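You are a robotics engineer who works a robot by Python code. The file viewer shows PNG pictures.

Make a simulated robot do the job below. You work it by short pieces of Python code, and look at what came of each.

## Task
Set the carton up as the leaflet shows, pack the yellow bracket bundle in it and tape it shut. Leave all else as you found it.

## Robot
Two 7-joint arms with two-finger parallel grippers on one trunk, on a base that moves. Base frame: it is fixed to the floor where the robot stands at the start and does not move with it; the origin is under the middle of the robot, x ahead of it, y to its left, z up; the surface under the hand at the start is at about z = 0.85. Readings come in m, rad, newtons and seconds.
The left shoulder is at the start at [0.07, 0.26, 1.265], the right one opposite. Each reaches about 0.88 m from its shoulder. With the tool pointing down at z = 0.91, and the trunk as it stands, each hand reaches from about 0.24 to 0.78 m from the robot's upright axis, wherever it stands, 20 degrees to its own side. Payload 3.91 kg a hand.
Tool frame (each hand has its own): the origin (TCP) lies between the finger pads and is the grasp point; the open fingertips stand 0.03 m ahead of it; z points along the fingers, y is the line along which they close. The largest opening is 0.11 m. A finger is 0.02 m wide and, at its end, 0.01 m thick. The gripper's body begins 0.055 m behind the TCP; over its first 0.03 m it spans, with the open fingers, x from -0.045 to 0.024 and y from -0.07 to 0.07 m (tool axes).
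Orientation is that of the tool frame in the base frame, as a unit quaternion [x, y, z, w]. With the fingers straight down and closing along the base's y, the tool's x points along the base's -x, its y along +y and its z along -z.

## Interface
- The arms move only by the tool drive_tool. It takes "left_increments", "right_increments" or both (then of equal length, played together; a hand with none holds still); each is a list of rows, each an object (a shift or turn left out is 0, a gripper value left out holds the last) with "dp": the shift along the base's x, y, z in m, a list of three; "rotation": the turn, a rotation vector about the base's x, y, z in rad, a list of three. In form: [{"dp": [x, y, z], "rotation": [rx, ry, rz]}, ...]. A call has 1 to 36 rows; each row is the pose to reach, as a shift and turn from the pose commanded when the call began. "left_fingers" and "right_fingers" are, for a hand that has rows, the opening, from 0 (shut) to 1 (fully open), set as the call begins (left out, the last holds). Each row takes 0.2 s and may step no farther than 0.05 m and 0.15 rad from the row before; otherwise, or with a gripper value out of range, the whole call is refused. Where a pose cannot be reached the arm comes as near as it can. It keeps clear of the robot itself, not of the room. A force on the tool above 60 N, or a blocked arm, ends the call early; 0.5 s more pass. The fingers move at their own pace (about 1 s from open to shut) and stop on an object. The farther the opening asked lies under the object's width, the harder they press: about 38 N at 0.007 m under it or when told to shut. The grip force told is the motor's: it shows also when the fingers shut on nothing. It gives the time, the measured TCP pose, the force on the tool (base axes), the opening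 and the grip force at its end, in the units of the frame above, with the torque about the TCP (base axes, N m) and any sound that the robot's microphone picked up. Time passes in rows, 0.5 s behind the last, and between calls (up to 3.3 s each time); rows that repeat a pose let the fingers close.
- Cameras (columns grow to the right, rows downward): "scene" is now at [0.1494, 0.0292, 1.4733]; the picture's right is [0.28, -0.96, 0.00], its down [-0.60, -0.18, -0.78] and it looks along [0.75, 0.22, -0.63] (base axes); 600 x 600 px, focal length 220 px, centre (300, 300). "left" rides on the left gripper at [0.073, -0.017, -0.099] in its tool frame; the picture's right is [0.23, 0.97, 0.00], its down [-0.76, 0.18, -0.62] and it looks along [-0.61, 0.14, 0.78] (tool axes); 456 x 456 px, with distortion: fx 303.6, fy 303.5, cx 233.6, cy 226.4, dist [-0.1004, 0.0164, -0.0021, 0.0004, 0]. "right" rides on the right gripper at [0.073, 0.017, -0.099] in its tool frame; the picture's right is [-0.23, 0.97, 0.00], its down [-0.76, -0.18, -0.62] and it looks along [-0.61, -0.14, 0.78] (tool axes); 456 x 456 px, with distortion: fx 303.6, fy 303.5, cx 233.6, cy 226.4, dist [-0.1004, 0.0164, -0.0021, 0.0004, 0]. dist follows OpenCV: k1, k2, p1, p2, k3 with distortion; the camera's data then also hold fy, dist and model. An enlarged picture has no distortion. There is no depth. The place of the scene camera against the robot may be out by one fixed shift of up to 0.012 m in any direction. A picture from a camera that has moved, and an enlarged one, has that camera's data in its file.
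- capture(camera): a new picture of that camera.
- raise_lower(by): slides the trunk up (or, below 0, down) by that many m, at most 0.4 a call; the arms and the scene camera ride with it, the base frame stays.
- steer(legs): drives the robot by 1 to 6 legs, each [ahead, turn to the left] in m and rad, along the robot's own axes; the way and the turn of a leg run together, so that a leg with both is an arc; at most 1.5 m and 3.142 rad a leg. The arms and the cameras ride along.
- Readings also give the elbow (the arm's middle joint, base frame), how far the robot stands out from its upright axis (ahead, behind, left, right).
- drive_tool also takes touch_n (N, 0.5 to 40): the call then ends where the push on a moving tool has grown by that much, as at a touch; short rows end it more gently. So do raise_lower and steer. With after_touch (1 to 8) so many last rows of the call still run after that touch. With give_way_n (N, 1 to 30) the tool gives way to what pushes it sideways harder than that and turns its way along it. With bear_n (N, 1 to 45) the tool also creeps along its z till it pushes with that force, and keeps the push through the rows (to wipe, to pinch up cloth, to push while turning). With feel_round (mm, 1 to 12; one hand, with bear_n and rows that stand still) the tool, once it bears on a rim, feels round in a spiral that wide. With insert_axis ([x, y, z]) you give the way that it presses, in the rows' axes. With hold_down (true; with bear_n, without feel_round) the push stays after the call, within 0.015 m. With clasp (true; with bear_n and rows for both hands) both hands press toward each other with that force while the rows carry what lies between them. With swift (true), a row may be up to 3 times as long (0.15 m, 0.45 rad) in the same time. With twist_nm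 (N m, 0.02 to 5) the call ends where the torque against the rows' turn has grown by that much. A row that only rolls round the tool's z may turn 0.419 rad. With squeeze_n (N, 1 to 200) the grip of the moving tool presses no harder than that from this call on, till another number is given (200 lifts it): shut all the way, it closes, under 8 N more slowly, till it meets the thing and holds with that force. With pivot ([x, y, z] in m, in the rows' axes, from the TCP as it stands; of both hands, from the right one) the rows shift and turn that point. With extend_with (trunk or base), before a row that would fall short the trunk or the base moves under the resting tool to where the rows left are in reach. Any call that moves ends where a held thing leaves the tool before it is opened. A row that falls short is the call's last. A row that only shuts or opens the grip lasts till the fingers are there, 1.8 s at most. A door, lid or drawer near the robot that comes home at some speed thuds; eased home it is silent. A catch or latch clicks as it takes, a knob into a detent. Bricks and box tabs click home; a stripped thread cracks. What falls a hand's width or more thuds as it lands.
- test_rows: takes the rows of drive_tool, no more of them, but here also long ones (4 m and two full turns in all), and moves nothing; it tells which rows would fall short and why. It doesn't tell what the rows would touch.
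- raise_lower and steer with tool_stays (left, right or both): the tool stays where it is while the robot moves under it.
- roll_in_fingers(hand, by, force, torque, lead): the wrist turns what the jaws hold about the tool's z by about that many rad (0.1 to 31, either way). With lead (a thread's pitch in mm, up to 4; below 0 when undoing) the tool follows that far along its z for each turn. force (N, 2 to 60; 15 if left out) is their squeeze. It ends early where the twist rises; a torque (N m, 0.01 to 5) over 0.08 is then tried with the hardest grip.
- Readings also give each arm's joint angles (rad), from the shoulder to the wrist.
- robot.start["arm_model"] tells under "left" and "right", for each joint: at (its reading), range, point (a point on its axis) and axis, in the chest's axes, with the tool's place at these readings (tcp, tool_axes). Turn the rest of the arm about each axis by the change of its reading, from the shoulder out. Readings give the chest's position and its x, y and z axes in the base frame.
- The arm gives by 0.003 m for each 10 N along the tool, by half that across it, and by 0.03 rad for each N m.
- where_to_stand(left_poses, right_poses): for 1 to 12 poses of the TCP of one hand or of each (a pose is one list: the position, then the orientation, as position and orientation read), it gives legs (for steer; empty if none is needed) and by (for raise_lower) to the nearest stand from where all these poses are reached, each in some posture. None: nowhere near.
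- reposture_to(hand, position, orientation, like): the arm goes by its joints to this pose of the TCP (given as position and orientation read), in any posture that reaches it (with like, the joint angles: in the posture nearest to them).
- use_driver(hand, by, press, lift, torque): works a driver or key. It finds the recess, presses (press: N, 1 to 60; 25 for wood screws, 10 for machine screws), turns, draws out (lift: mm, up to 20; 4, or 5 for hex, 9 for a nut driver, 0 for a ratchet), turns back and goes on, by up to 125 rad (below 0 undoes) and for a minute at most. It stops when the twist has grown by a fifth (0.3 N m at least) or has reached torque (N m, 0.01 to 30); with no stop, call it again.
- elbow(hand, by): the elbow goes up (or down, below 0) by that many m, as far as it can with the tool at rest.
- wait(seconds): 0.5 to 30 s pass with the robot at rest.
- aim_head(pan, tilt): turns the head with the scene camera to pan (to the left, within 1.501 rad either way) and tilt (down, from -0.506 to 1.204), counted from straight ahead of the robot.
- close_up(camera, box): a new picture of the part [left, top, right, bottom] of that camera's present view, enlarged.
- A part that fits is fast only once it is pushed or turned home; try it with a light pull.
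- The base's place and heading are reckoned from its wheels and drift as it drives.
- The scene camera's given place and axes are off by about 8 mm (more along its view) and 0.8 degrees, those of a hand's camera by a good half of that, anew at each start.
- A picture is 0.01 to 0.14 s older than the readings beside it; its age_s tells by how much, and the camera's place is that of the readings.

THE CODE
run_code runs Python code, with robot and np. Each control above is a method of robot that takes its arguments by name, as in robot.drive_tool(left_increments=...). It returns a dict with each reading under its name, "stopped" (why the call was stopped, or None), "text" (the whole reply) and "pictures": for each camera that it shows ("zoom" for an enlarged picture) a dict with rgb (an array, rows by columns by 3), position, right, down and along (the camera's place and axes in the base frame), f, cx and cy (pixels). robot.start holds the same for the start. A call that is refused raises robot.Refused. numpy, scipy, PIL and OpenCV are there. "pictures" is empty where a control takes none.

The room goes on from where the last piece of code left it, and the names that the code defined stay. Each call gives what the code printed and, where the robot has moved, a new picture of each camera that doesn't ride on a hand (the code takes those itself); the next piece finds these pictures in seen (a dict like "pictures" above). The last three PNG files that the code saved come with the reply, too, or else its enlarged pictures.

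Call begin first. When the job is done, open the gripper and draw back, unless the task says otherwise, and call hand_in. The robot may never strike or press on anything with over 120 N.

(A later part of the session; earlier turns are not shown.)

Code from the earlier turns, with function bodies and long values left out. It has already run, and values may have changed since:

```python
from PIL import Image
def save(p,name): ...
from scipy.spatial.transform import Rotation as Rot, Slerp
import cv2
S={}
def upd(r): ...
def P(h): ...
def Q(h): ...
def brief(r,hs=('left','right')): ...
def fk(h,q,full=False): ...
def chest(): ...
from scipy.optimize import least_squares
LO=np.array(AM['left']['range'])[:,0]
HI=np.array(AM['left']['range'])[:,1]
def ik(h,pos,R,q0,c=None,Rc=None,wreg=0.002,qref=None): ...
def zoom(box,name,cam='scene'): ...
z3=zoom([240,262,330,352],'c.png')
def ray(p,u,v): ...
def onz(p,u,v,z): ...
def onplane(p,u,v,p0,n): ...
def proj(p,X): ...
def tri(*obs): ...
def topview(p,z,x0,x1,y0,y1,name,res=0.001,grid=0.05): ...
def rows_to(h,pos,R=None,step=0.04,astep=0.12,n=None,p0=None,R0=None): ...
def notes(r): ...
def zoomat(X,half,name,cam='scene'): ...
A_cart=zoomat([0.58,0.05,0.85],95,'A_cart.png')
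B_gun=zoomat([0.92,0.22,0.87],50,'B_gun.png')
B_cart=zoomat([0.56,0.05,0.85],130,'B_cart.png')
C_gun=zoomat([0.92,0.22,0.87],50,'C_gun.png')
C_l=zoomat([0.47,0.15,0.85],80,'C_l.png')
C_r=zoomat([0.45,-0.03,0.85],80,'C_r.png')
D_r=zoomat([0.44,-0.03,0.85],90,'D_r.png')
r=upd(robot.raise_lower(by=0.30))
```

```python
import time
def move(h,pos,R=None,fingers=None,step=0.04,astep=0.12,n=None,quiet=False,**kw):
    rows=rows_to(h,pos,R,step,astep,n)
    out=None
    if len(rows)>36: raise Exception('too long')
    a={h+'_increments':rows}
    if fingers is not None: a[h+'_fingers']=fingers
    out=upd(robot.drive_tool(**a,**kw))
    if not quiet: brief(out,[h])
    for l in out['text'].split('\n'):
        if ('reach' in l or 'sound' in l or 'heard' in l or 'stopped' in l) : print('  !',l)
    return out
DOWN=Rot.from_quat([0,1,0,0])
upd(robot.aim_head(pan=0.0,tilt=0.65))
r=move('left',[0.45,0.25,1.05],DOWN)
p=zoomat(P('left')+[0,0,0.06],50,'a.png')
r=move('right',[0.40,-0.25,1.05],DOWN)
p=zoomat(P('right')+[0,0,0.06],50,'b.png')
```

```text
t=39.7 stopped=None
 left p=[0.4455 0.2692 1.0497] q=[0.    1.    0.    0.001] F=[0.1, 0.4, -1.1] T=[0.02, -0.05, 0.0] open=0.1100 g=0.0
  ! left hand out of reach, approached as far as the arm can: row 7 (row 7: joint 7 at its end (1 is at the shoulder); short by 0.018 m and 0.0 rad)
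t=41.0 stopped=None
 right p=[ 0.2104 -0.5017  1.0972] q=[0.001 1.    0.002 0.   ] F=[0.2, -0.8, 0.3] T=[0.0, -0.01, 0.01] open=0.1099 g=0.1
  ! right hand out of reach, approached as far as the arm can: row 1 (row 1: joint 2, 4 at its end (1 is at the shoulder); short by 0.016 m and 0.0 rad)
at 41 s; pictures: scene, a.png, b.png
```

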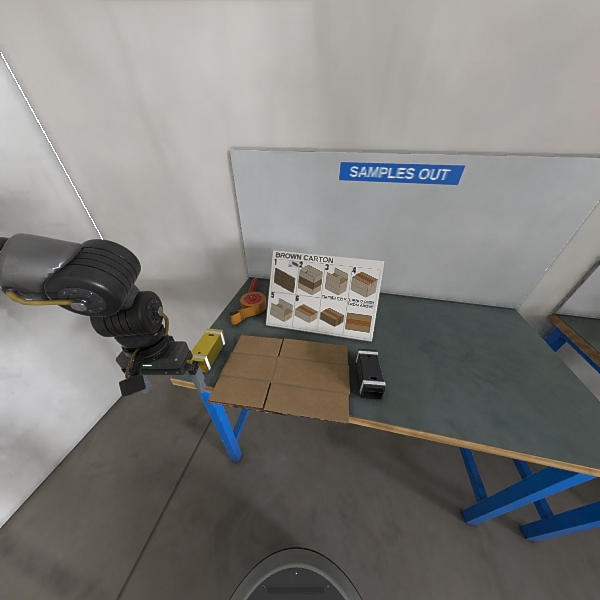

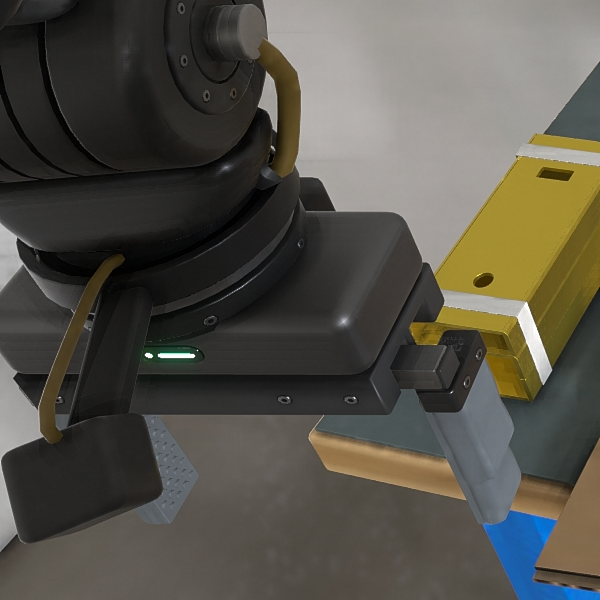

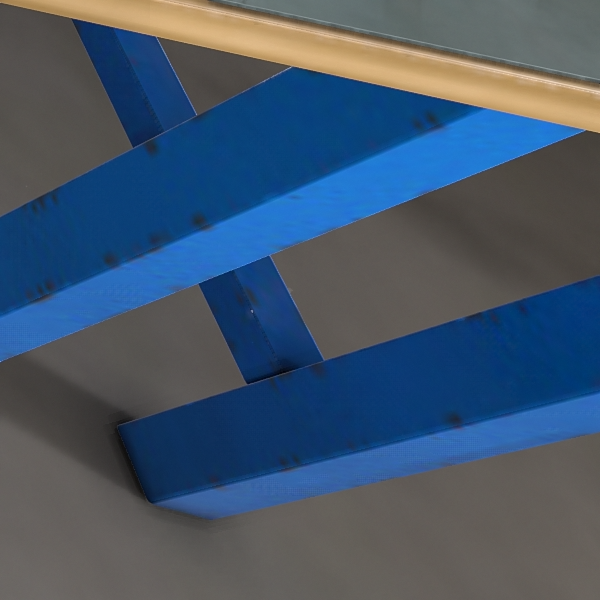

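```python
rng=np.random.default_rng(0)
def margin(q): return np.minimum(q-LO,HI-q)
def jac(h,q):
    p,R,pts,axs=fk(h,q,True)
    return p,R,np.vstack([np.cross(axs,p-pts).T,axs.T]),pts
def ikf(h,pl,Rl,q,iters=40,null=0.0):
    q=np.array(q,float)
    for it in range(iters):
        p,R,J,_=jac(h,q)
        e=np.r_[pl-p,0.25*Rot.from_matrix(Rl@R.T).as_rotvec()]; J=J.copy(); J[3:]*=0.25
        en=np.linalg.norm(e)
        if en<2e-4 and (null==0 or it>=12): break
        if en>0.1: e=e*0.1/en
        w=np.ones(7)
        for k in range(2):
            Jw=J*w
            Jp=Jw.T@np.linalg.inv(Jw@Jw.T+1e-4*np.eye(6))
            dq=Jp@e
            if null and it<10:
                g=np.exp(-(q-LO)/0.3)-np.exp(-(HI-q)/0.3)
                dq=dq+null*(np.eye(7)-Jp@Jw)@(g*w)
            dq*=w
            bad=((q+dq<LO+0.01)|(q+dq>HI-0.01))&(w>0)
            if not bad.any(): break
            w[bad]=0
        q=np.clip(q+dq,LO+0.01,HI-0.01)
    p,R=fk(h,q)
    return q,np.linalg.norm(pl-p)+0.25*np.linalg.norm(Rot.from_matrix(Rl@R.T).as_rotvec())
def loc(pos,R,c=None,Rc=None):
    if c is None: c,Rc=chest()
    if Rc is None: Rc=np.eye(3)
    return Rc.T@(np.array(pos)-c),Rc.T@R.as_matrix()
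def sols(h,pos,R,c=None,Rc=None,n=24):
    pl,Rl=loc(pos,R,c,Rc); out=[]
    for i in range(n):
        q0=rng.uniform(LO+0.3,HI-0.3)
        q,e=ikf(h,pl,Rl,q0)
        if e<1e-3:
            for k in range(3): q,e=ikf(h,pl,Rl,q,null=0.3)
            if e<1e-3 and not any(np.abs(q-o).max()<0.35 for o in out): out.append(q)
    out.sort(key=lambda q:-margin(q).min())
    return out
def show(h,qs):
    for q in qs: print(h,np.round(q,2),'m=%.2f'%margin(q).min(),'elbow',np.round(fk(h,q,True)[2][3],2))
t0=time.time()
c0=np.array([0,0,1.43])
for pos in ([0.45,0.25,1.05],[0.45,0.0,1.05],[0.55,0.1,0.9]):
    for yaw in (0,-90,90,180):
        print(pos,yaw); show('left',sols('left',pos,Rot.from_euler('z',yaw,degrees=True)*DOWN,c0,n=12)[:3])
print(time.time()-t0)
```

```text
[0.45, 0.25, 1.05] 0
[0.45, 0.25, 1.05] -90
left [ 1.61  0.59 -2.09  1.97 -1.09 -0.16  1.33] m=0.37 elbow [ 0.4   0.45 -0.  ]
[0.45, 0.25, 1.05] 90
[0.45, 0.25, 1.05] 180
left [ 1.61  0.59 -2.09  1.97 -1.09 -0.16 -0.24] m=0.37 elbow [ 0.4   0.45 -0.  ]
[0.45, 0.0, 1.05] 0
left [ 1.72 -0.14 -2.25  1.67 -0.87  0.08 -2.92] m=0.08 elbow [0.44 0.18 0.03]
[0.45, 0.0, 1.05] -90
left [ 1.6  -0.07 -2.05  1.64 -1.08 -0.    1.7 ] m=0.34 elbow [ 0.45  0.21 -0.  ]
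[0.45, 0.0, 1.05] 90
left [ 1.6  -0.07 -2.06  1.64 -1.08 -0.   -1.44] m=0.33 elbow [ 0.45  0.21 -0.  ]
[0.45, 0.0, 1.05] 180
left [ 1.6  -0.07 -2.06  1.64 -1.08 -0.    0.13] m=0.33 elbow [ 0.45  0.21 -0.  ]
[0.55, 0.1, 0.9] 0
left [ 0.53 -0.1  -0.18  1.03 -0.87 -1.57  1.08] m=0.30 elbow [ 0.29  0.22 -0.31]
left [ 1.11  0.09 -1.67  0.9  -1.17 -0.27  2.36] m=0.29 elbow [ 0.41  0.26 -0.17]
left [ 0.44 -0.14 -0.31  1.16  0.11 -1.62  0.23] m=0.26 elbow [ 0.25  0.2  -0.33]
[0.55, 0.1, 0.9] -90
left [ 1.16  0.08 -1.79  0.93 -1.12 -0.18  0.86] m=0.34 elbow [ 0.41  0.26 -0.16]
left [ 0.48 -0.12 -0.19  1.1  -0.61 -1.61 -0.74] m=0.28 elbow [ 0.27  0.21 -0.32]
left [ 0.44 -0.14 -0.26  1.16 -0.13 -1.62 -1.14] m=0.27 elbow [ 0.26  0.2  -0.33]
[0.55, 0.1, 0.9] 90
left [ 1.2   0.06 -1.93  0.96 -1.06 -0.09 -2.2 ] m=0.41 elbow [ 0.42  0.26 -0.15]
left [ 0.45 -0.13 -0.23  1.15 -0.34 -1.62  2.17] m=0.27 elbow [ 0.26  0.2  -0.32]
left [ 0.46 -0.17 -0.38  1.12  0.53 -1.61  1.46] m=0.23 elbow [ 0.26  0.18 -0.32]
[0.55, 0.1, 0.9] 180
left [ 1.2   0.07 -1.91  0.96 -1.06 -0.1  -0.64] m=0.40 elbow [ 0.42  0.26 -0.15]
left [ 0.51 -0.24 -0.36  1.    0.97 -1.55  2.6 ] m=0.16 elbow [ 0.27  0.16 -0.3 ]
5.018715143203735
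at 41 s; pictures: none, as the robot has not moved
```

```python
def Rz(d): return Rot.from_euler('z',d,degrees=True)
def Ry(d): return Rot.from_euler('y',d,degrees=True)
def Rx(d): return Rot.from_euler('x',d,degrees=True)
def J(h): return np.array(S[h+'_joint angles'])
def goto(h,pos,R,like=None,quiet=False):
    if like is None:
        pl,Rl=loc(pos,R); q,e=ikf(h,pl,Rl,J(h),null=0.3)
        if e>1e-3 or margin(q).min()<0.05:
            ss=sols(h,pos,R)
            if not ss: raise Exception('no ik')
            q=min(ss,key=lambda s:np.abs(s-J(h)).sum()-6*min(margin(s).min(),0.3))
        like=q
    r=upd(robot.reposture_to(hand=h,position=list(map(float,pos)),orientation=list(map(float,R.as_quat())),like=list(map(float,like))))
    if not quiet: brief(r,[h]); print('  j',J(h))
    return r
def find_led(p):
    im=np.asarray(p['rgb']).astype(int)
    g=((im[...,1]-im[...,0])>40)&((im[...,1]-im[...,2])>15)&(im[...,1]>90)
    halo=cv2.dilate(g.astype(np.uint8),np.ones((9,9)))>0
    core=(im[...,1]>235)&(im[...,0]>170)&halo
    n,lab,st,cen=cv2.connectedComponentsWithStats(core.astype(np.uint8))
    return [(int(st[i,4]),np.round(cen[i],1)) for i in range(1,n) if st[i,4]>6]
upd(robot.raise_lower(by=0.08))
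CAL=[]
def calshot(h,name='a.png'):
    upd(robot.wait(seconds=0.5))
    X=P(h)+Q(h).apply([0.024,0,-0.08])
    p=zoomat(X,50,name); l=find_led(p); print(h,P(h),l)
    CAL.append((h,P(h),Q(h),p,l,list(S['head pan, tilt'])))
for pos,R in [([0.5,0.3,1.1],Rz(-25)*Ry(-25)*DOWN),([0.6,0.12,1.08],Rz(-40)*Ry(-35)*DOWN)]:
    goto('left',pos,R); calshot('left','l%d.png'%len(CAL))
goto('right',[0.5,-0.35,1.1],Rz(25)*Ry(-25)*DOWN); calshot('right','r.png')
```

```text
t=43.9 stopped=None
 left p=[0.4999 0.3011 1.1001] q=[ 0.213  0.953 -0.047  0.211] F=[-0.3, 0.3, -0.3] T=[0.0, -0.03, 0.04] open=0.1100 g=0.1
  j [-0.96   2.363  0.585  2.194 -0.599 -0.243  2.327]
left [0.4999 0.3008 1.1003] []
t=50.3 stopped=None
 left p=[0.6001 0.1202 1.0801] q=[ 0.326  0.896 -0.103  0.283] F=[0.4, -1.0, -0.3] T=[0.0, 0.04, 0.0] open=0.1100 g=0.0
  j [ 1.602  0.562 -1.789  1.824 -0.827 -0.332  2.03 ]
left [0.6005 0.12   1.0799] []
t=53.1 stopped=None
 right p=[ 0.5001 -0.351   1.0998] q=[-0.21   0.953  0.046  0.211] F=[0.8, 0.7, -1.2] T=[0.01, 0.0, 0.01] open=0.1099 g=0.1
  j [-0.838  2.316  0.368  2.155 -0.466 -0.166  2.192]
right [ 0.4997 -0.3513  1.0995] []
at 54 s; pictures: scene, l0.png, l1.png, r.png
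```

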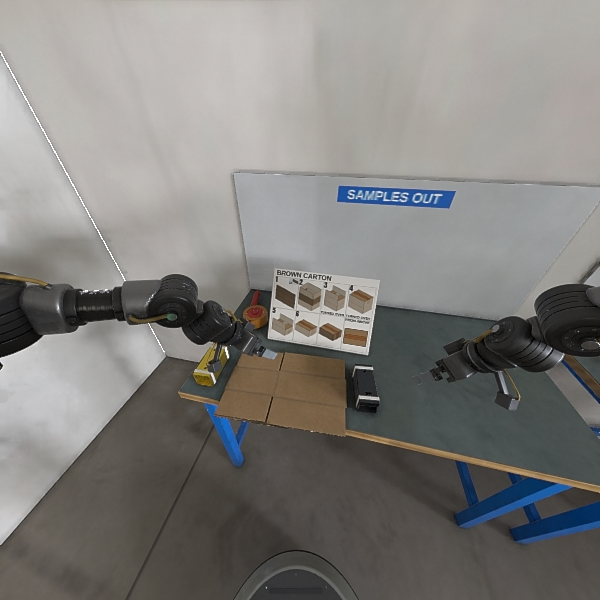

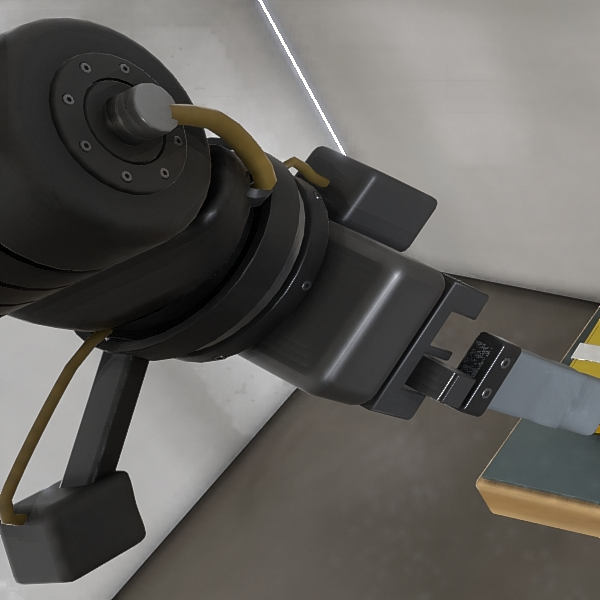

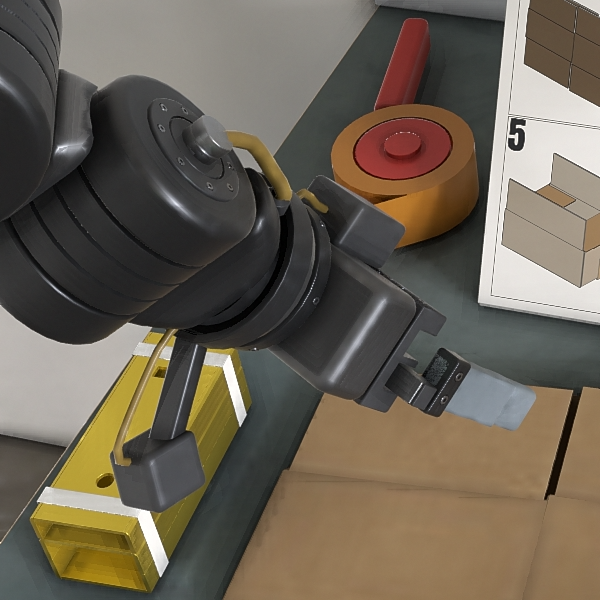

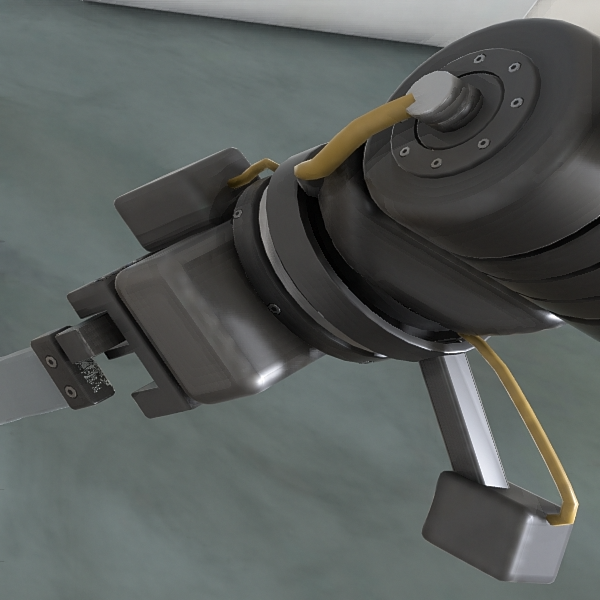

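```python
def frame(z,xh):
    z=np.array(z,float); z/=np.linalg.norm(z); x=np.array(xh,float); x=x-z*(x@z); x/=np.linalg.norm(x)
    return Rot.from_matrix(np.c_[x,np.cross(z,x),z])
head=np.array(seen['scene']['position'])
CAL=[]
def facing(h,pos,tw=0,k=0.35):
    d=head-np.array(pos); d/=np.linalg.norm(d)
    s=np.array([0.25,-1 if h=='left' else 1,0.]); s=s-d*(s@d); s/=np.linalg.norm(s)
    return frame(s+k*d,d)*Rz(tw)
for h,pos in [('left',[0.45,0.1,1.1]),('left',[0.5,-0.05,1.12]),('left',[0.35,0.2,1.05]),('left',[0.5,0.25,1.2])]:
    R=facing(h,pos); ss=sols(h,pos,R,n=12); show(h,ss[:2])
pos=[0.45,0.1,1.1]; goto('left',pos,facing('left',pos)); calshot('left')
```

```text
left [ 0.91  0.85 -1.66  1.85  0.37  0.65 -2.72] m=0.28 elbow [ 0.28  0.52 -0.17]
left [ 0.26  0.2   0.1   1.73 -1.46  0.4   2.99] m=0.01 elbow [ 0.19  0.34 -0.35]
left [ 0.96  0.35 -1.68  1.39  0.6   0.84 -2.55] m=0.46 elbow [ 0.37  0.36 -0.21]
left [ 0.57  0.12 -0.53  1.3  -1.04  0.72  2.8 ] m=0.20 elbow [ 0.3   0.29 -0.3 ]
left [ 0.71  1.19 -1.71  2.06  0.33  0.62 -2.8 ] m=0.20 elbow [ 0.18  0.6  -0.13]
left [ 0.26  1.16 -1.07  2.07  0.02  0.63 -2.86] m=0.14 elbow [ 0.13  0.6  -0.17]
left [ 1.32  1.22 -1.77  1.9   0.24  0.7  -2.67] m=0.33 elbow [ 0.22  0.6  -0.05]
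left [ 0.85  1.2  -1.09  1.9  -0.1   0.71 -2.78] m=0.22 elbow [ 0.2  0.6 -0.1]
Traceback (most recent call last):
  File "code15", line 13, in <module>
    pos=[0.45,0.1,1.1]; goto('left',pos,facing('left',pos)); calshot('left')
                        ~~~~^^^^^^^^^^^^^^^^^^^^^^^^^^^^^^^
  File "code14", line 14, in goto
    r=upd(robot.reposture_to(hand=h,position=list(map(float,pos)),orientation=list(map(float,R.as_quat())),like=list(map(float,like))))
          ~~~~~~~~~~~~~~~~~~^^^^^^^^^^^^^^^^^^^^^^^^^^^^^^^^^^^^^^^^^^^^^^^^^^^^^^^^^^^^^^^^^^^^^^^^^^^^^^^^^^^^^^^^^^^^^^^^^^^^^^^^^^
Refused: it found no way there; nothing moved
at 54 s; pictures: scene
```

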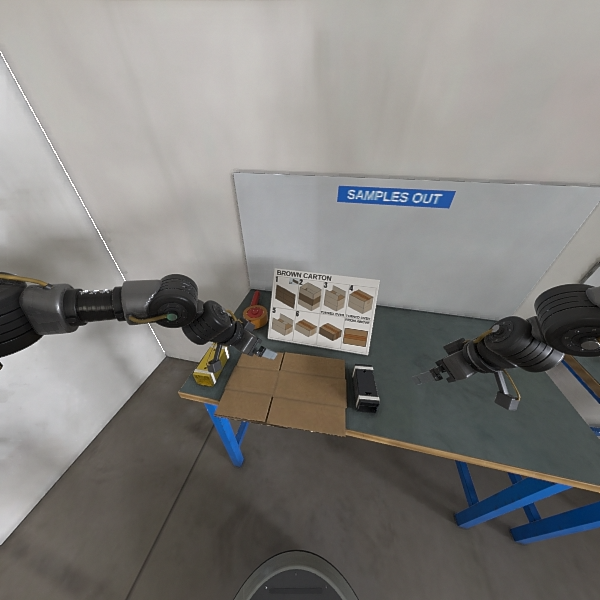

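```python
def fkw(h,q):
    c,Rc=chest(); p,R=fk(h,q); return Rc@p+c,Rot.from_matrix(Rc@R)
def densify(poses,step=0.04,astep=0.13):
    out=[]
    for (p0,R0),(p1,R1) in zip(poses[:-1],poses[1:]):
        d=np.array(p1)-np.array(p0); rv=(R1*R0.inv()).as_rotvec()
        n=max(1,int(np.ceil(max(np.linalg.norm(d)/step,np.linalg.norm(rv)/astep)-1e-9)))
        for i in range(1,n+1): out.append((np.array(p0)+d*i/n,Rot.from_rotvec(rv*i/n)*R0))
    return out
def mkrows(h,poses):
    p0=P(h); R0=Q(h)
    return [{'dp':list(map(float,p-p0)),'rotation':list(map(float,(R*R0.inv()).as_rotvec()))} for p,R in poses]
def warn(out):
    bad=False
    keys=('time:','left_','right_','trunk travel','robot x','stands out','chest ','head pan','left joints allow','right joints allow')
    for l in out['text'].split('\n'):
        if not l.startswith(keys):
            print('  !',l)
            if 'out of reach' in l: bad=True
    return bad or out['stopped'] is not None
def path(h,poses,fingers=None,step=0.04,astep=0.13,quiet=False,chunk=20,**kw):
    ps=densify([(P(h),Q(h))]+list(poses),step,astep)
    for i in range(0,len(ps),chunk):
        a={h+'_increments':mkrows(h,ps[i:i+chunk])}
        if fingers is not None and i==0: a[h+'_fingers']=fingers
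        out=upd(robot.drive_tool(**a,**kw)); out['bad']=warn(out)
        if out['bad']: break
    if not quiet: brief(out,[h]); print('  j',J(h))
    return out
def jposes(h,q1,q0=None):
    q0=J(h) if q0 is None else q0; q1=np.array(q1)
    n=max(1,int(np.ceil(np.abs(q1-q0).max()/0.1)))
    return [fkw(h,q0+(q1-q0)*i/n) for i in range(1,n+1)]
def jmove(h,q1,zmin=0.98,**kw):
    ps=jposes(h,q1); a=np.array([p for p,_ in ps]); print('  box',a.min(0),a.max(0))
    if a[:,2].min()<zmin: raise Exception('low')
    # thin out
    keep=[];last=(P(h),Q(h))
    for i,(p,R) in enumerate(ps):
        if i==len(ps)-1 or np.linalg.norm(ps[i+1][0]-last[0])>0.04 or (ps[i+1][1]*last[1].inv()).magnitude()>0.13: keep.append((p,R)); last=(p,R)
    return path(h,keep,**kw)
r=jmove('left',[0.91,0.85,-1.66,1.85,0.37,0.65,-2.72]); calshot('left')
```

```text
box [0.4501 0.0484 1.0497] [0.596  0.1142 1.1037]
t=64.5 stopped=None
 left p=[0.45   0.0987 1.1045] q=[ 0.303 -0.536  0.715  0.332] F=[0.5, 0.0, -0.1] T=[0.04, 0.02, -0.01] open=0.1100 g=0.0
  j [ 1.18   0.777 -2.143  1.833  0.771  0.59  -2.595]
left [0.4501 0.0985 1.1045] [(145, array([231.7, 355.4])), (17, array([233.5, 379. ]))]
at 65 s; pictures: scene, a.png
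```

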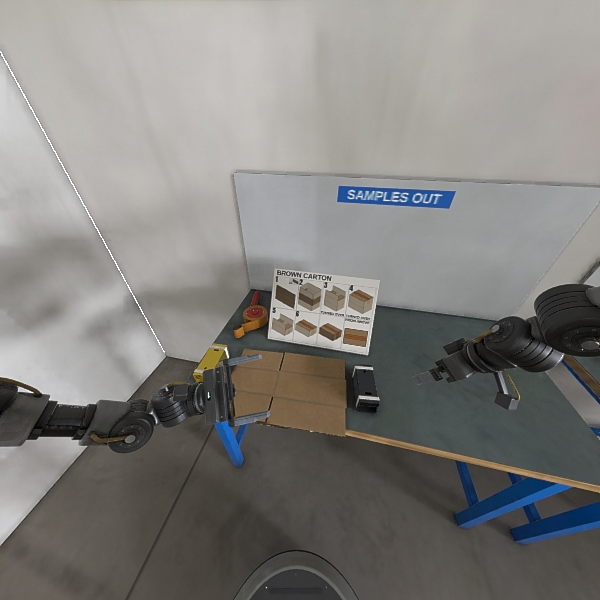

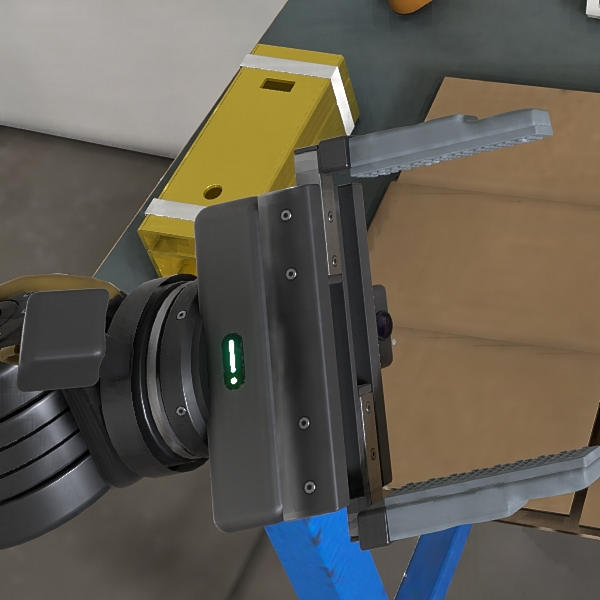

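```python
for pos,tw,k in [([0.6,0.05,1.05],0,0.3),([0.55,-0.1,1.15],15,0.5),([0.38,-0.03,1.2],0,0.3),([0.55,0.2,1.3],-10,0.3),([0.62,0.25,1.1],10,0.2),([0.35,0.22,1.03],0,0.4)]:
    r=path('left',[(pos,facing('left',pos,tw,k))],quiet=True); calshot('left')
upd(robot.aim_head(pan=0.4,tilt=0.9)); calshot('left')
upd(robot.aim_head(pan=0.3,tilt=0.4)); calshot('left')
upd(robot.aim_head(pan=0.0,tilt=0.65))
path('left',[([0.35,0.35,1.1],Q('left'))])
r=jmove('right',[0.91,0.85,-1.66,1.85,0.37,0.65,-2.72]); calshot('right')
```

```text
left [0.6005 0.0506 1.0495] [(43, array([255.5, 334. ]))]
left [ 0.5498 -0.0994  1.1509] []
left [ 0.3794 -0.0283  1.1999] [(215, array([243.7, 359.7]))]
left [0.551  0.2008 1.2997] [(171, array([219.2, 333.1]))]
left [0.6203 0.2496 1.1028] []
left [0.3476 0.2203 1.0267] [(209, array([203. , 377.7])), (40, array([199.7, 408.2]))]
left [0.3473 0.2207 1.0295] [(78, array([250.5, 336.1])), (18, array([245.8, 357.5]))]
left [0.3473 0.2207 1.0295] [(257, array([216.1, 392.5])), (53, array([204.8, 430.8]))]
t=87.2 stopped=None
 left p=[0.3534 0.3488 1.0979] q=[ 0.42  -0.529  0.657  0.334] F=[0.0, 0.9, 0.4] T=[0.03, 0.03, -0.01] open=0.1100 g=0.1
  j [ 1.098  1.449 -2.084  1.895  0.559  1.031 -2.494]
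  box [ 0.451  -0.4622  1.0531] [ 0.4989 -0.1005  1.1141]
t=98.3 stopped=None
 right p=[ 0.4508 -0.1015  1.1042] q=[ 0.302  0.536  0.714 -0.333] F=[0.0, -0.4, 0.2] T=[0.01, -0.01, 0.0] open=0.1099 g=0.0
  j [ 0.51   0.778 -0.948  1.85  -0.232  0.665 -2.92 ]
right [ 0.4507 -0.1015  1.1041] [(22, array([320.3, 337.6])), (149, array([318.2, 361. ]))]
at 99 s; pictures: scene, a.png
```

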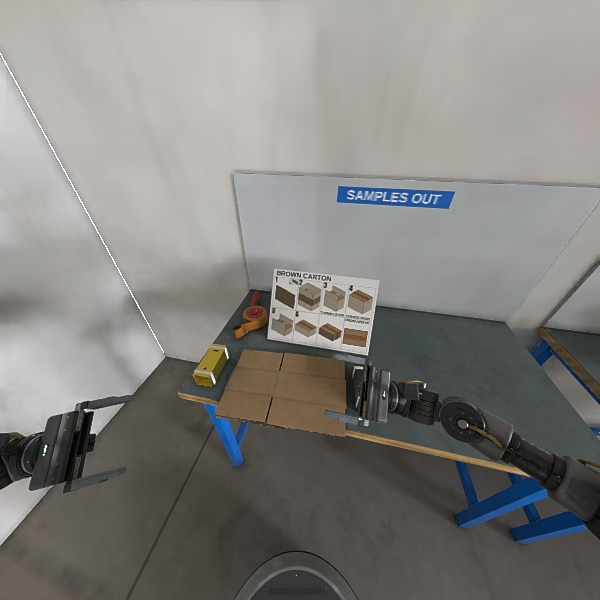

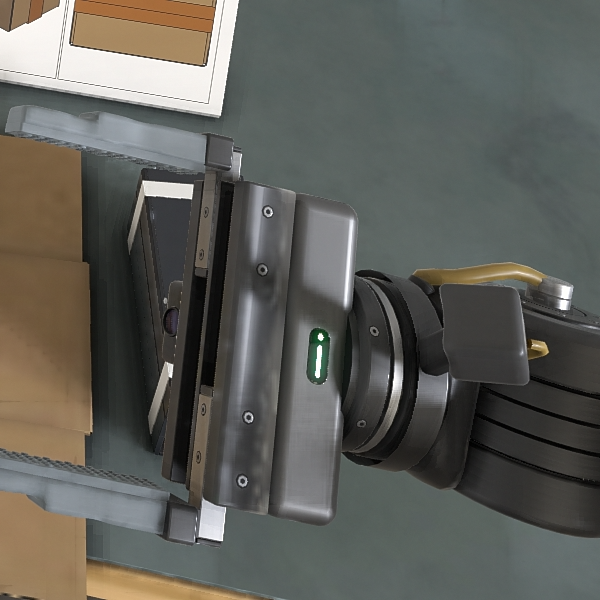

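```python
for pos,tw,k in [([0.58,-0.05,1.05],0,0.3),([0.5,0.05,1.15],0,0.4),([0.38,0.0,1.2],0,0.3),([0.55,-0.2,1.3],10,0.3),([0.6,-0.25,1.1],0,0.3),([0.38,-0.22,1.03],0,0.4)]:
    r=path('right',[(pos,facing('right',pos,tw,k))],quiet=True); calshot('right')
upd(robot.aim_head(pan=-0.4,tilt=0.9)); calshot('right')
upd(robot.aim_head(pan=-0.3,tilt=0.4)); calshot('right')
upd(robot.aim_head(pan=0.0,tilt=0.65))
def led_center(p):
    im=np.asarray(p['rgb']).astype(float)
    g=((im[...,1]-im[...,0])>25)&((im[...,1]-im[...,2])>10)
    core=(im[...,1]>200)&(cv2.dilate(g.astype(np.uint8),np.ones((7,7)))>0)
    n,lab,st,cen=cv2.connectedComponentsWithStats(core.astype(np.uint8))
    return sorted([(int(st[i,4]),np.round(cen[i],1)) for i in range(1,n) if st[i,4]>6],key=lambda t:-t[0])
tiles=[]
for c in CAL:
    l=led_center(c[3]); print(c[0],l)
    u,v=(l[0][1] if l else (300,300)); u=int(u); v=int(v)
    tiles.append(np.asarray(c[3]['rgb'])[v-50:v+50,u-50:u+50])
while len(tiles)%6: tiles.append(tiles[0]*0)
Image.fromarray(np.vstack([np.hstack(tiles[i:i+6]) for i in range(0,len(tiles),6)]).astype(np.uint8)).resize((1200,200*len(tiles)//6)).save('a.png')
```

```text
right [ 0.5801 -0.0494  1.0516] [(16, array([306.5, 326.5])), (60, array([304.4, 341.3]))]
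right [0.5005 0.0506 1.1478] [(20, array([304.5, 330. ])), (39, array([299.9, 356.5]))]
right [ 0.3821 -0.0032  1.2007] [(47, array([322.2, 350. ])), (229, array([318.7, 381. ]))]
right [ 0.5474 -0.1978  1.2992] [(26, array([337. , 321.6])), (180, array([334.3, 347.6]))]
right [ 0.5997 -0.2511  1.101 ] [(20, array([317.2, 327.8]))]
right [ 0.382  -0.2193  1.0327] [(37, array([327.2, 349.5])), (190, array([328.5, 377.4]))]
right [ 0.3821 -0.2193  1.0327] [(98, array([310.5, 333.5]))]
right [ 0.3821 -0.2193  1.0327] [(44, array([313.2, 344.7])), (217, array([321.4, 378.3]))]
left [(155, array([231.7, 355.7])), (31, array([233.4, 380.3]))]
left [(84, array([256.2, 339.1])), (14, array([258.5, 355.7]))]
left [(92, array([269.7, 336.7])), (19, array([275.9, 354.8]))]
left [(225, array([243.7, 359.8])), (46, array([248. , 391.3]))]
left [(196, array([219.3, 334.5])), (19, array([221. , 358.9]))]
left [(105, array([238.7, 332.9])), (19, array([241.7, 351.2]))]
left [(232, array([203.2, 377.1])), (45, array([199.9, 408.3]))]
left [(117, array([250.3, 337.2])), (24, array([245.5, 357.6]))]
left [(273, array([216. , 392.5])), (55, array([204.7, 430.9]))]
right [(154, array([318.2, 361. ])), (31, array([320.2, 336.7]))]
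right [(90, array([303.9, 344.4])), (19, array([306.5, 326.6]))]
right [(118, array([300.8, 351.4])), (24, array([304.6, 329.8]))]
right [(235, array([318.6, 381.3])), (47, array([322.2, 350. ]))]
right [(191, array([334.3, 347.8])), (39, array([337. , 322.4]))]
right [(22, array([317.1, 327.9])), (13, array([316.5, 335.8]))]
right [(193, array([328.5, 377.5])), (38, array([327.1, 349.4]))]
right [(105, array([310.4, 333.4])), (22, array([306.9, 313.9]))]
right [(217, array([321.4, 378.3])), (44, array([313.2, 344.7]))]
at 117 s; pictures: scene, a.png
```

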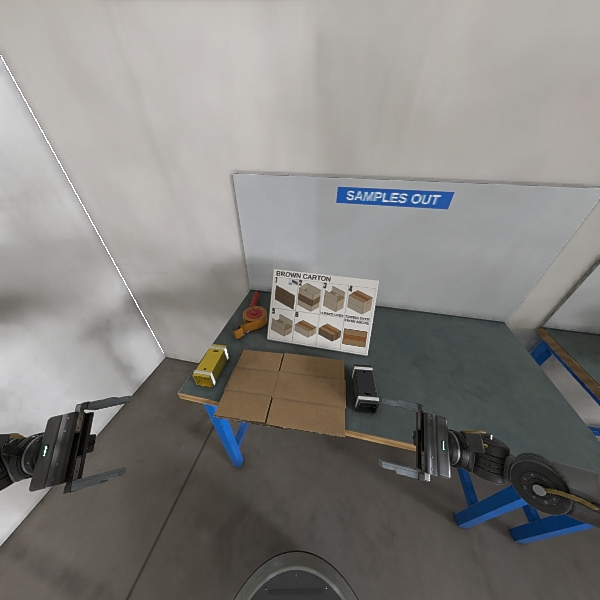

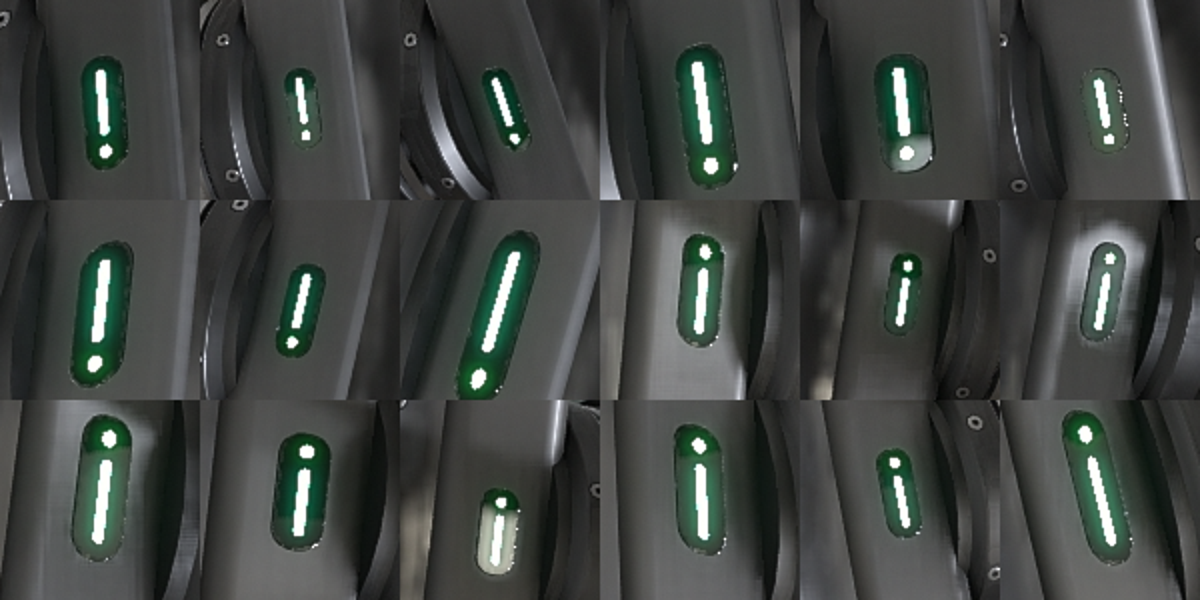

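```python
print({k:v for k,v in CAL[0][3].items() if k!='rgb'})
obs=[]
for h,p,R,pic,_,_ in CAL:
    l=led_center(pic)
    dot=l[1][1] if l[0][0]>50 else l[0][1]
    obs.append((h,p,R,pic,dot))
def corr(pic,x):
    Rc=np.c_[pic['right'],pic['down'],pic['along']]
    o=dict(pic); o['position']=np.array(pic['position'])+Rc@x[0:3]+Rz(np.degrees(pic.get('hd',0.005))).apply(x[6:9])
    Rn=Rc@Rot.from_rotvec(x[3:6]).as_matrix(); o['right'],o['down'],o['along']=Rn.T
    return o
def res(x):
    out=[]
    for h,p,R,pic,dot in obs:
        out+=list(proj(corr(pic,x),p+R.apply(x[9:12]))[0]-dot)
    return np.r_[out,x[0:3]/0.008,x[6:9]/0.007,(x[9]-0.022)/0.003]
s=least_squares(res,np.r_[np.zeros(9),0.022,0.009,-0.08],x_scale=0.01)
XC=s.x; print(XC, np.degrees(XC[3:6])); print(np.round(s.fun[:-7].reshape(-1,2),1))
def C(p): return corr(p,XC)
for nm,a,b in [('back-left top',(181,167),(191,192)),('back slot L',(307,192),(306,207)),('back right',(515,238),(508,238)),('front right',(506,492),(549,457)),('front-left top',(70,355),(64,331)),('front slot R',(236,404),(235,371)),('bot long corner',(304,435),(310,404)),('wall RF',(514,396),(535,363)),('wall RB',(517,303),(520,286)),('wall LF',(108,284),(113,273)),('wall LB',(147,216),(157,225)),('crease F',(262,323),(263,302)),('crease B',(289,247),(292,244))]:
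    print(nm,*tri((C(A_cart),*a),(C(B_cart),*b)))
for nm,a,b,c in [('front bottom L',(26,256),(37,257),(50,243)),('front top L',(16,223),(27,201),(51,139)),('front top R',(64,236),(71,210),(138,141)),('front bot R',(73,268),(79,266),(137,249)),('back top R',(129,146),(143,165),(289,127)),('back bot R',(132,184),(147,203),(289,208))]:
    print(nm,*tri((C(A_cart),*a),(C(B_cart),*b),(C(C_l),*c)))
print('roller top',tri((C(z3),339,254),(C(B_gun),180,318),(C(C_gun),168,270)))
print('hub top',tri((C(z3),477,175),(C(B_gun),329,258),(C(C_gun),336,258)))
print('blade top',tri((C(z3),383,252),(C(B_gun),229,315),(C(C_gun),224,272)))
print('blade bot',tri((C(z3),383,312),(C(B_gun),233,393),(C(C_gun),222,370)))
print('handle end',tri((C(z3),510,49),(C(B_gun),356,187)))
```

```text
{'position': array([0.1549, 0.0001, 1.5565]), 'right': array([ 0.0015, -1.    ,  0.    ]), 'down': array([-0.6044, -0.0009, -0.7967]), 'along': array([ 0.7967,  0.0012, -0.6044]), 'f': 1317.4, 'cx': 780.0, 'cy': -216.0, 'age_s': 0.092}
[ 0.0065 -0.0091  0.014   0.0089  0.011  -0.005  -0.0007  0.0043 -0.0019
  0.0244  0.0067 -0.0889] [ 0.5075  0.6327 -0.2877]
[[ 3.6 -2.6]
 [ 0.8  0.3]
 [-2.  -1. ]
 [-1.8  3. ]
 [-0.7 -2.5]
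 [-1.9 -1. ]
 [ 2.7  4.2]
 [ 0.2 -1.6]
 [-0.5 -0.4]
 [-1.4  2.8]
 [ 1.2  1.7]
 [ 1.7  2.1]
 [-1.7 -4. ]
 [-0.4 -0.3]
 [ 0.8  2.1]
 [ 0.4 -0.7]
 [ 0.5 -0.8]
 [-0.6 -0.7]]
back-left top [0.7661 0.213  0.861 ] [0.0002, 0.0002]
back slot L [0.7446 0.0537 0.8649] [0.0001, 0.0001]
back right [ 0.7085 -0.183   0.8673] [0.0011, 0.0011]
front right [ 0.4442 -0.1422  0.8593] [0.0001, 0.0001]
front-left top [0.5095 0.2571 0.8536] [0.0002, 0.0002]
front slot R [0.4826 0.09   0.8606] [0.0005, 0.0005]
bot long corner [0.4701 0.0267 0.8491] [0.0003, 0.0003]
wall RF [ 0.5268 -0.1584  0.8619] [0.0003, 0.0003]
wall RB [ 0.626  -0.1741  0.8639] [0.0002, 0.0002]
wall LF [0.5896 0.2459 0.8581] [0.0002, 0.0002]
wall LB [0.6863 0.2328 0.8571] [0.0001, 0.0001]
crease F [0.5659 0.0799 0.8618] [0.0007, 0.0007]
crease B [0.66   0.0635 0.8657] [0.0008, 0.0008]
front bottom L [0.6147 0.3492 0.8507] [0.0011, 0.0017, 0.0007]
front top L [0.6138 0.3478 0.9139] [0.0044, 0.0075, 0.0036]
front top R [0.6052 0.2916 0.9138] [0.0043, 0.0069, 0.0032]
front bot R [0.6074 0.2933 0.8503] [0.0012, 0.0019, 0.0007]
back top R [0.7425 0.2673 0.9098] [0.0011, 0.0007, 0.0004]
back bot R [0.7374 0.266  0.8537] [0.0018, 0.0016, 0.0012]
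roller top (array([0.8401, 0.2569, 0.9065]), [0.0005, 0.0002, 0.0005])
hub top (array([0.9451, 0.1938, 0.908 ]), [0.0003, 0.0005, 0.0002])
blade top (array([0.8519, 0.2315, 0.9051]), [0.0001, 0.0001, 0.0001])
blade bot (array([0.8549, 0.2327, 0.8533]), [0.0005, 0.0001, 0.0004])
handle end (array([1.1344, 0.2136, 0.8945]), [0.0007, 0.0007])
at 117 s; pictures: none, as the robot has not moved
```

```python
def hd(): return S['robot x, y, heading'][2]
def snap(cam='scene'):
    p=robot.capture(camera=cam)['pictures'][cam]; p['hd']=hd()
    return C(p) if cam=='scene' else p
def zoom(box,name=None,cam='scene'):
    r=robot.close_up(camera=cam,box=[int(b) for b in box]); p=r['pictures']['zoom']; p['hd']=hd()
    if name: save(p,name)
    return C(p) if cam=='scene' else p
def zoomat(X,half,name=None,cam='scene'):
    p=snap(cam)
    u,v=proj(p,X)[0]; N=p['rgb'].shape[0]
    u=min(max(u,half),N-half); v=min(max(v,half),N-half)
    return zoom([int(u-half),int(v-half),int(u-half)+2*half,int(v-half)+2*half],name,cam)
path('right',[([0.2,-0.42,1.1],Rz(10)*Q('right'))])
upd(robot.aim_head(pan=-0.25,tilt=0.7))
def mosaic(z,x0,x1,y0,y1,name,res=0.0015,half=75,grid=0.05,T=None):
    # orthophoto at height z made of several enlarged pictures; T maps (x,y,z)->base
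    xs=np.arange(x1,x0,-res); ys=np.arange(y1,y0,-res)
    XX,YY=np.meshgrid(xs,ys,indexing='ij'); W=np.c_[XX.ravel(),YY.ravel(),np.full(XX.size,z)]
    if T is not None: W=T(W)
    p=snap(); uv=proj(p,W); im=np.zeros((len(xs),len(ys),3),np.uint8)
    u0,v0=np.maximum(uv.min(0),0); u1,v1=np.minimum(uv.max(0),599)
    for u in np.arange(u0,u1,2*half-4):
        for v in np.arange(v0,v1,2*half-4):
            uu=int(min(u,600-2*half)); vv=int(min(v,600-2*half))
            m=(uv[:,0]>=uu)&(uv[:,0]<uu+2*half)&(uv[:,1]>=vv)&(uv[:,1]<vv+2*half)
            if not m.any(): continue
            zp=zoom([uu,vv,uu+2*half,vv+2*half]); w=proj(zp,W).reshape(len(xs),len(ys),2).astype(np.float32)
            t=cv2.remap(np.asarray(zp['rgb']).astype(np.uint8),w[...,0],w[...,1],cv2.INTER_LINEAR)
            ok=(w[...,0]>1)&(w[...,0]<598)&(w[...,1]>1)&(w[...,1]<598); im[ok]=t[ok]
    raw=im.copy(); ov=im.copy()
    for x in np.arange(np.ceil(x0/grid)*grid,x1,grid):
        r=int(round((x1-x)/res)); cv2.line(ov,(0,r),(im.shape[1],r),(0,255,255),1); cv2.putText(im,'%.2f'%x,(2,r-2),0,0.35,(255,0,0),1)
    for y in np.arange(np.ceil(y0/grid)*grid,y1,grid):
        c=int(round((y1-y)/res)); cv2.line(ov,(c,0),(c,im.shape[0]),(0,255,255),1); cv2.putText(im,'%.2f'%y,(c+1,12),0,0.3,(255,0,0),1)
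    im=(0.8*im+0.2*ov).astype(np.uint8); Image.fromarray(im).save(name); return raw
M0=mosaic(0.85,0.15,1.25,-1.15,0.55,'a.png')
```

```text
t=119.4 stopped=None
 right p=[ 0.1972 -0.4182  1.0993] q=[ 0.352  0.569  0.639 -0.378] F=[0.1, -1.0, 0.0] T=[0.01, 0.02, 0.01] open=0.1099 g=0.1
  j [ 0.304  1.676 -1.553  1.885  0.435  1.443 -2.876]
at 121 s; pictures: scene, a.png
```

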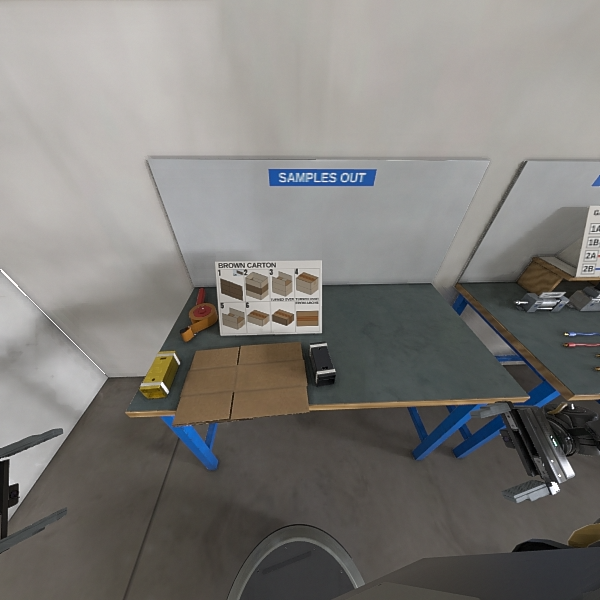

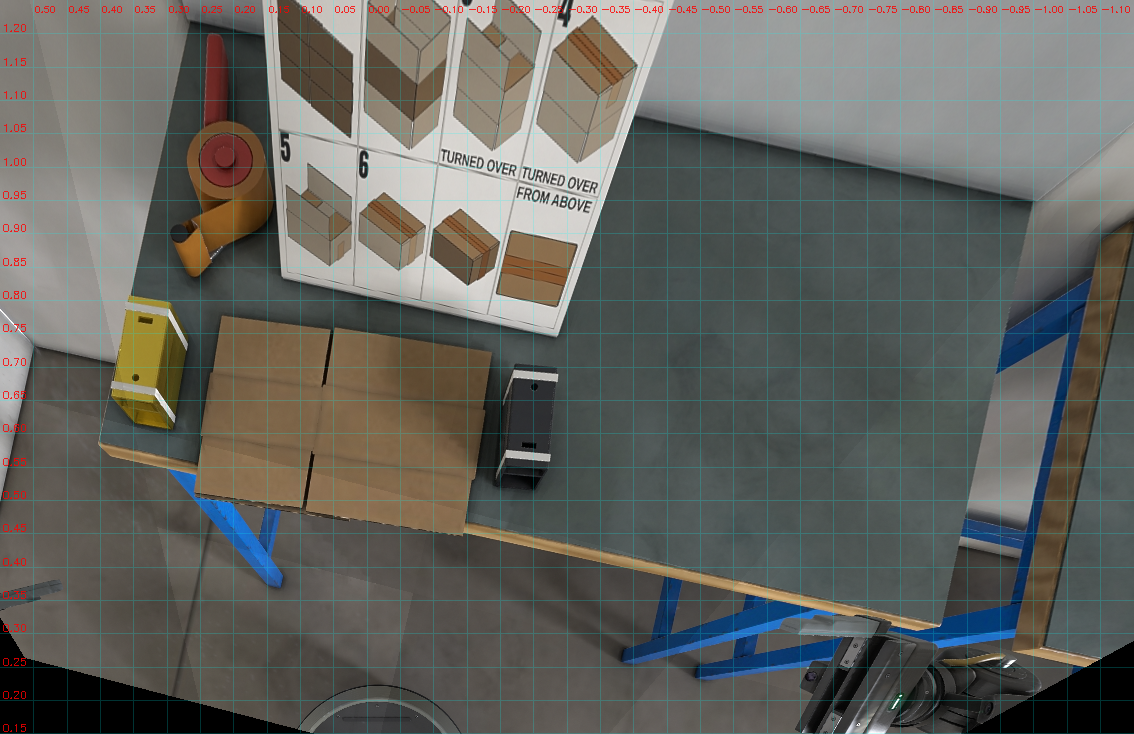

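```python
TAB0=(np.array([0.5855,0.4015]),-12.26)   # table front-left corner and heading in the start frame
def track(h,poses,q0,c,Rc=None):
    q=np.array(q0); ms=[]; qs=[]
    for p,R in poses:
        pl,Rl=loc(p,R,c,Rc); q,e=ikf(h,pl,Rl,q,null=0.03)
        ms.append(margin(q).min() if e<1.5e-3 else -e*10); qs.append(q)
    return np.array(ms),np.array(qs)
def fwd(h,yaw=0,pitch=0):
    s=1 if h=='left' else -1
    return Ry(pitch)*Rz(yaw)*frame([1,0,0],[0,s,0])
for cz in (1.1,1.2,1.3,1.4):
    c=np.array([0,0,cz]); print('chest',cz)
    for h,pp,yaw in (('left',[0.5,0.21,0.853],-20),('right',[0.47,-0.08,0.87],20)):
        R0=Rz(-9)*fwd(h,yaw,0)
        ss=sols(h,pp,R0,c,n=10); show(h,ss[:3])
```

```text
chest 1.1
left [ 0.48  0.98 -1.31  2.22  0.68 -0.34 -0.93] m=0.29 elbow [ 0.19  0.56 -0.21]
left [-0.08  0.56 -0.25  2.23 -0.15 -0.33 -1.  ] m=0.28 elbow [ 0.08  0.46 -0.33]
right [-0.04  0.07 -0.82  2.29  0.74 -0.52 -1.97] m=0.22 elbow [ 0.08 -0.27 -0.38]
chest 1.2
left [ 0.37  0.87 -1.35  1.94  0.74 -0.11 -0.91] m=0.57 elbow [ 0.17  0.53 -0.25]
left [ 0.16  0.81 -1.    1.95  0.51 -0.07 -0.97] m=0.56 elbow [ 0.13  0.52 -0.27]
left [-0.07  0.62 -0.53  1.96  0.13 -0.04 -1.09] m=0.55 elbow [ 0.07  0.47 -0.32]
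right [-0.05  0.21 -0.91  2.02  0.76 -0.24 -1.67] m=0.50 elbow [ 0.07 -0.32 -0.38]
chest 1.3
left [-0.07  0.51 -0.55  1.62  0.12  0.24 -1.15] m=0.89 elbow [ 0.07  0.43 -0.34]
left [ 0.27  0.71 -1.3   1.58  0.75  0.14 -0.84] m=0.72 elbow [ 0.16  0.48 -0.29]
left [-0.16  0.21 -0.03  1.61 -0.44  0.21 -1.44] m=0.62 elbow [ 0.04  0.34 -0.37]
right [-0.01  0.23 -1.    1.66  0.81 -0.01 -1.42] m=0.63 elbow [ 0.08 -0.32 -0.37]
chest 1.4
left [ 0.06  0.42 -0.79  1.15  0.35  0.55 -1.03] m=0.82 elbow [ 0.11  0.39 -0.35]
left [ 0.2   0.48 -1.18  1.08  0.73  0.45 -0.74] m=0.74 elbow [ 0.15  0.41 -0.34]
left [-0.04  0.15  0.01  1.11 -0.58  0.5  -1.7 ] m=0.55 elbow [ 0.09  0.32 -0.37]
right [ 0.03  0.12 -1.01  1.18  0.85  0.26 -1.16] m=0.52 elbow [ 0.1  -0.28 -0.38]
at 121 s; pictures: none, as the robot has not moved
```

```python
for cz in (1.2,1.3,1.42):
  for xc in (0.44,0.52):
    c=np.array([0,0,cz])
    for h,sg,q0 in (('left',1,[0.27,0.71,-1.3,1.58,0.75,0.14,-0.84]),('right',-1,[0.27,0.71,-1.3,1.58,0.75,0.14,-0.84])):
        poses=[]
        for a in np.linspace(0,90,13):
            cen=np.array([0.5,0,0.97])+(np.array([xc,0,1.09])-np.array([0.5,0,0.97]))*a/90
            poses.append((cen+Ry(a).apply([0,0.085*sg,-0.085*sg]),fwd(h,-25*sg,a)))
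        q,e=ikf(h,*loc(*poses[0],c),q0,null=0.2)
        ms,qs=track(h,poses,q,c); print(cz,xc,h,np.round(ms,2),np.round(qs[-1],2))
```

```text
1.2 0.44 left [ 0.49  0.36  0.25  0.14  0.05 -0.85 -0.39 -0.43 -0.82 -1.3  -1.78 -2.25
 -2.72] [ 0.09 -0.39 -0.41  2.47  0.09 -2.   -1.19]
1.2 0.44 right [ 0.1   0.07  0.06  0.08  0.12  0.06 -0.37 -0.73 -1.1  -1.45 -1.8  -2.14
 -2.48] [ 0.92  0.31 -1.26  2.36  1.46 -1.95 -1.25]
1.2 0.52 left [ 0.49  0.38  0.28  0.19  0.12  0.01  0.02  0.02 -0.42 -0.96 -1.49 -2.
 -2.51] [ 1.15  0.47 -1.66  2.5   1.46 -1.95 -0.85]
1.2 0.52 right [0.1  0.09 0.11 0.1  0.21 0.27 0.33 0.38 0.42 0.46 0.48 0.49 0.49] [ 2.07  0.31 -2.08  1.44 -0.8   0.67  1.35]
1.3 0.44 left [ 0.71  0.67  0.53  0.41  0.29  0.2   0.12  0.06  0.02 -0.04  0.01  0.04
  0.07] [ 2.18  0.35 -2.33  2.44 -0.4  -0.1   1.86]
1.3 0.44 right [0.31 0.25 0.22 0.21 0.21 0.24 0.29 0.34 0.41 0.45 0.44 0.43 0.42] [ 1.72  0.48 -1.7   1.79 -1.05  0.22  1.38]
1.3 0.52 left [0.71 0.69 0.56 0.45 0.35 0.27 0.22 0.18 0.17 0.18 0.22 0.28 0.36] [ 1.68  0.55 -1.6   2.16 -1.11  0.07  1.64]
1.3 0.52 right [0.31 0.27 0.26 0.26 0.3  0.36 0.4  0.35 0.32 0.3  0.28 0.26 0.23] [ 1.63  0.36 -1.57  1.35 -1.23  0.28  1.06]
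1.42 0.44 left [0.66 0.75 0.82 0.81 0.66 0.54 0.43 0.35 0.29 0.2  0.2  0.19 0.2 ] [ 1.3   0.54 -1.59  2.31 -1.16 -0.34  1.64]
1.42 0.44 right [0.65 0.56 0.5  0.45 0.43 0.43 0.46 0.41 0.28 0.22 0.19 0.18 0.17] [ 1.24  0.45 -1.31  1.64 -1.3  -0.1   1.09]
1.42 0.52 left [0.66 0.75 0.81 0.84 0.71 0.6  0.52 0.46 0.43 0.19 0.27 0.23 0.22] [ 1.23  0.54 -1.41  2.03 -1.24 -0.2   1.38]
1.42 0.52 right [0.65 0.58 0.53 0.51 0.5  0.53 0.59 0.45 0.31 0.23 0.18 0.14 0.11] [ 1.27  0.31 -1.23  1.17 -1.36 -0.06  0.77]
at 121 s; pictures: none, as the robot has not moved
```

```python
upd(robot.raise_lower(by=-0.03))
def solve(h,pos,R,q0=None,null=0.1):
    q,e=ikf(h,*loc(pos,R),J(h) if q0 is None else q0,null=null)
    if e>1e-3: raise Exception('no ik %f'%e)
    return q
YK=-9.3
Rr=Rz(YK)*fwd('right',0,25); Rl=Rz(YK)*fwd('left',0,0)
qr=solve('right',[0.37,-0.06,1.0],Rr,[0.27,0.71,-1.3,1.58,0.75,0.14,-0.84]); print(qr)
jmove('right',qr,zmin=0.95,fingers=0.27)
ql=solve('left',[0.40,0.24,1.0],Rl,[0.27,0.71,-1.3,1.58,0.75,0.14,-0.84]); print(ql)
jmove('left',ql,zmin=0.95,fingers=0.27)
path('right',[([0.39,-0.04,0.865],Rr)])
path('left',[([0.43,0.22,0.853],Rl)])
upd(robot.aim_head(pan=0.1,tilt=0.9))
pr=snap('right'); save(pr,'a.png'); pl=snap('left'); save(pl,'b.png')
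E1=zoomat([0.47,0.06,0.855],100,'c.png')
```

```text
[-0.4273 -0.371  -0.894   2.2641  1.1192 -0.2989 -2.4843]
  box [ 0.2161 -0.3855  1.    ] [ 0.3823 -0.06    1.0523]
  ! right hand out of reach, approached as far as the arm can: row 14 (row 14: the arm would meet the robot's body; short by 0.009 m and 0.122 rad)
t=128.9 stopped=None
 right p=[ 0.3779 -0.0674  1.0111] q=[-0.564  0.565 -0.488  0.354] F=[0.2, 0.9, -0.1] T=[-0.02, -0.02, 0.0] open=0.0298 g=0.0
  j [-0.154 -0.124 -1.173  2.232  1.456 -0.225 -2.485]
[-0.0703  0.7709 -1.1643  2.286   1.0996 -0.1745 -1.4454]
  box [0.3651 0.2083 1.    ] [0.4155 0.3232 1.0669]
t=134.5 stopped=None
 left p=[0.3988 0.2417 0.9984] q=[0.537 0.459 0.458 0.539] F=[-0.6, -0.6, 0.6] T=[-0.01, 0.0, 0.0] open=0.0298 g=0.1
  j [ 0.033  0.798 -1.323  2.281  1.218 -0.175 -1.438]
t=135.8 stopped=None
 right p=[ 0.3899 -0.0399  0.8644] q=[-0.546  0.642 -0.409  0.349] F=[-0.5, 0.6, -0.1] T=[0.01, -0.02, 0.02] open=0.0298 g=0.0
  j [-0.209 -0.126 -0.983  1.759  1.203 -0.279 -1.841]
t=137.1 stopped=None
 left p=[0.4311 0.2188 0.8536] q=[0.537 0.459 0.458 0.539] F=[-0.7, 0.4, 0.2] T=[0.01, 0.0, -0.03] open=0.0298 g=0.1
  j [ 0.065  0.586 -1.319  1.66   1.15  -0.002 -1.063]
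at 138 s; pictures: scene, a.png, b.png, c.png
```

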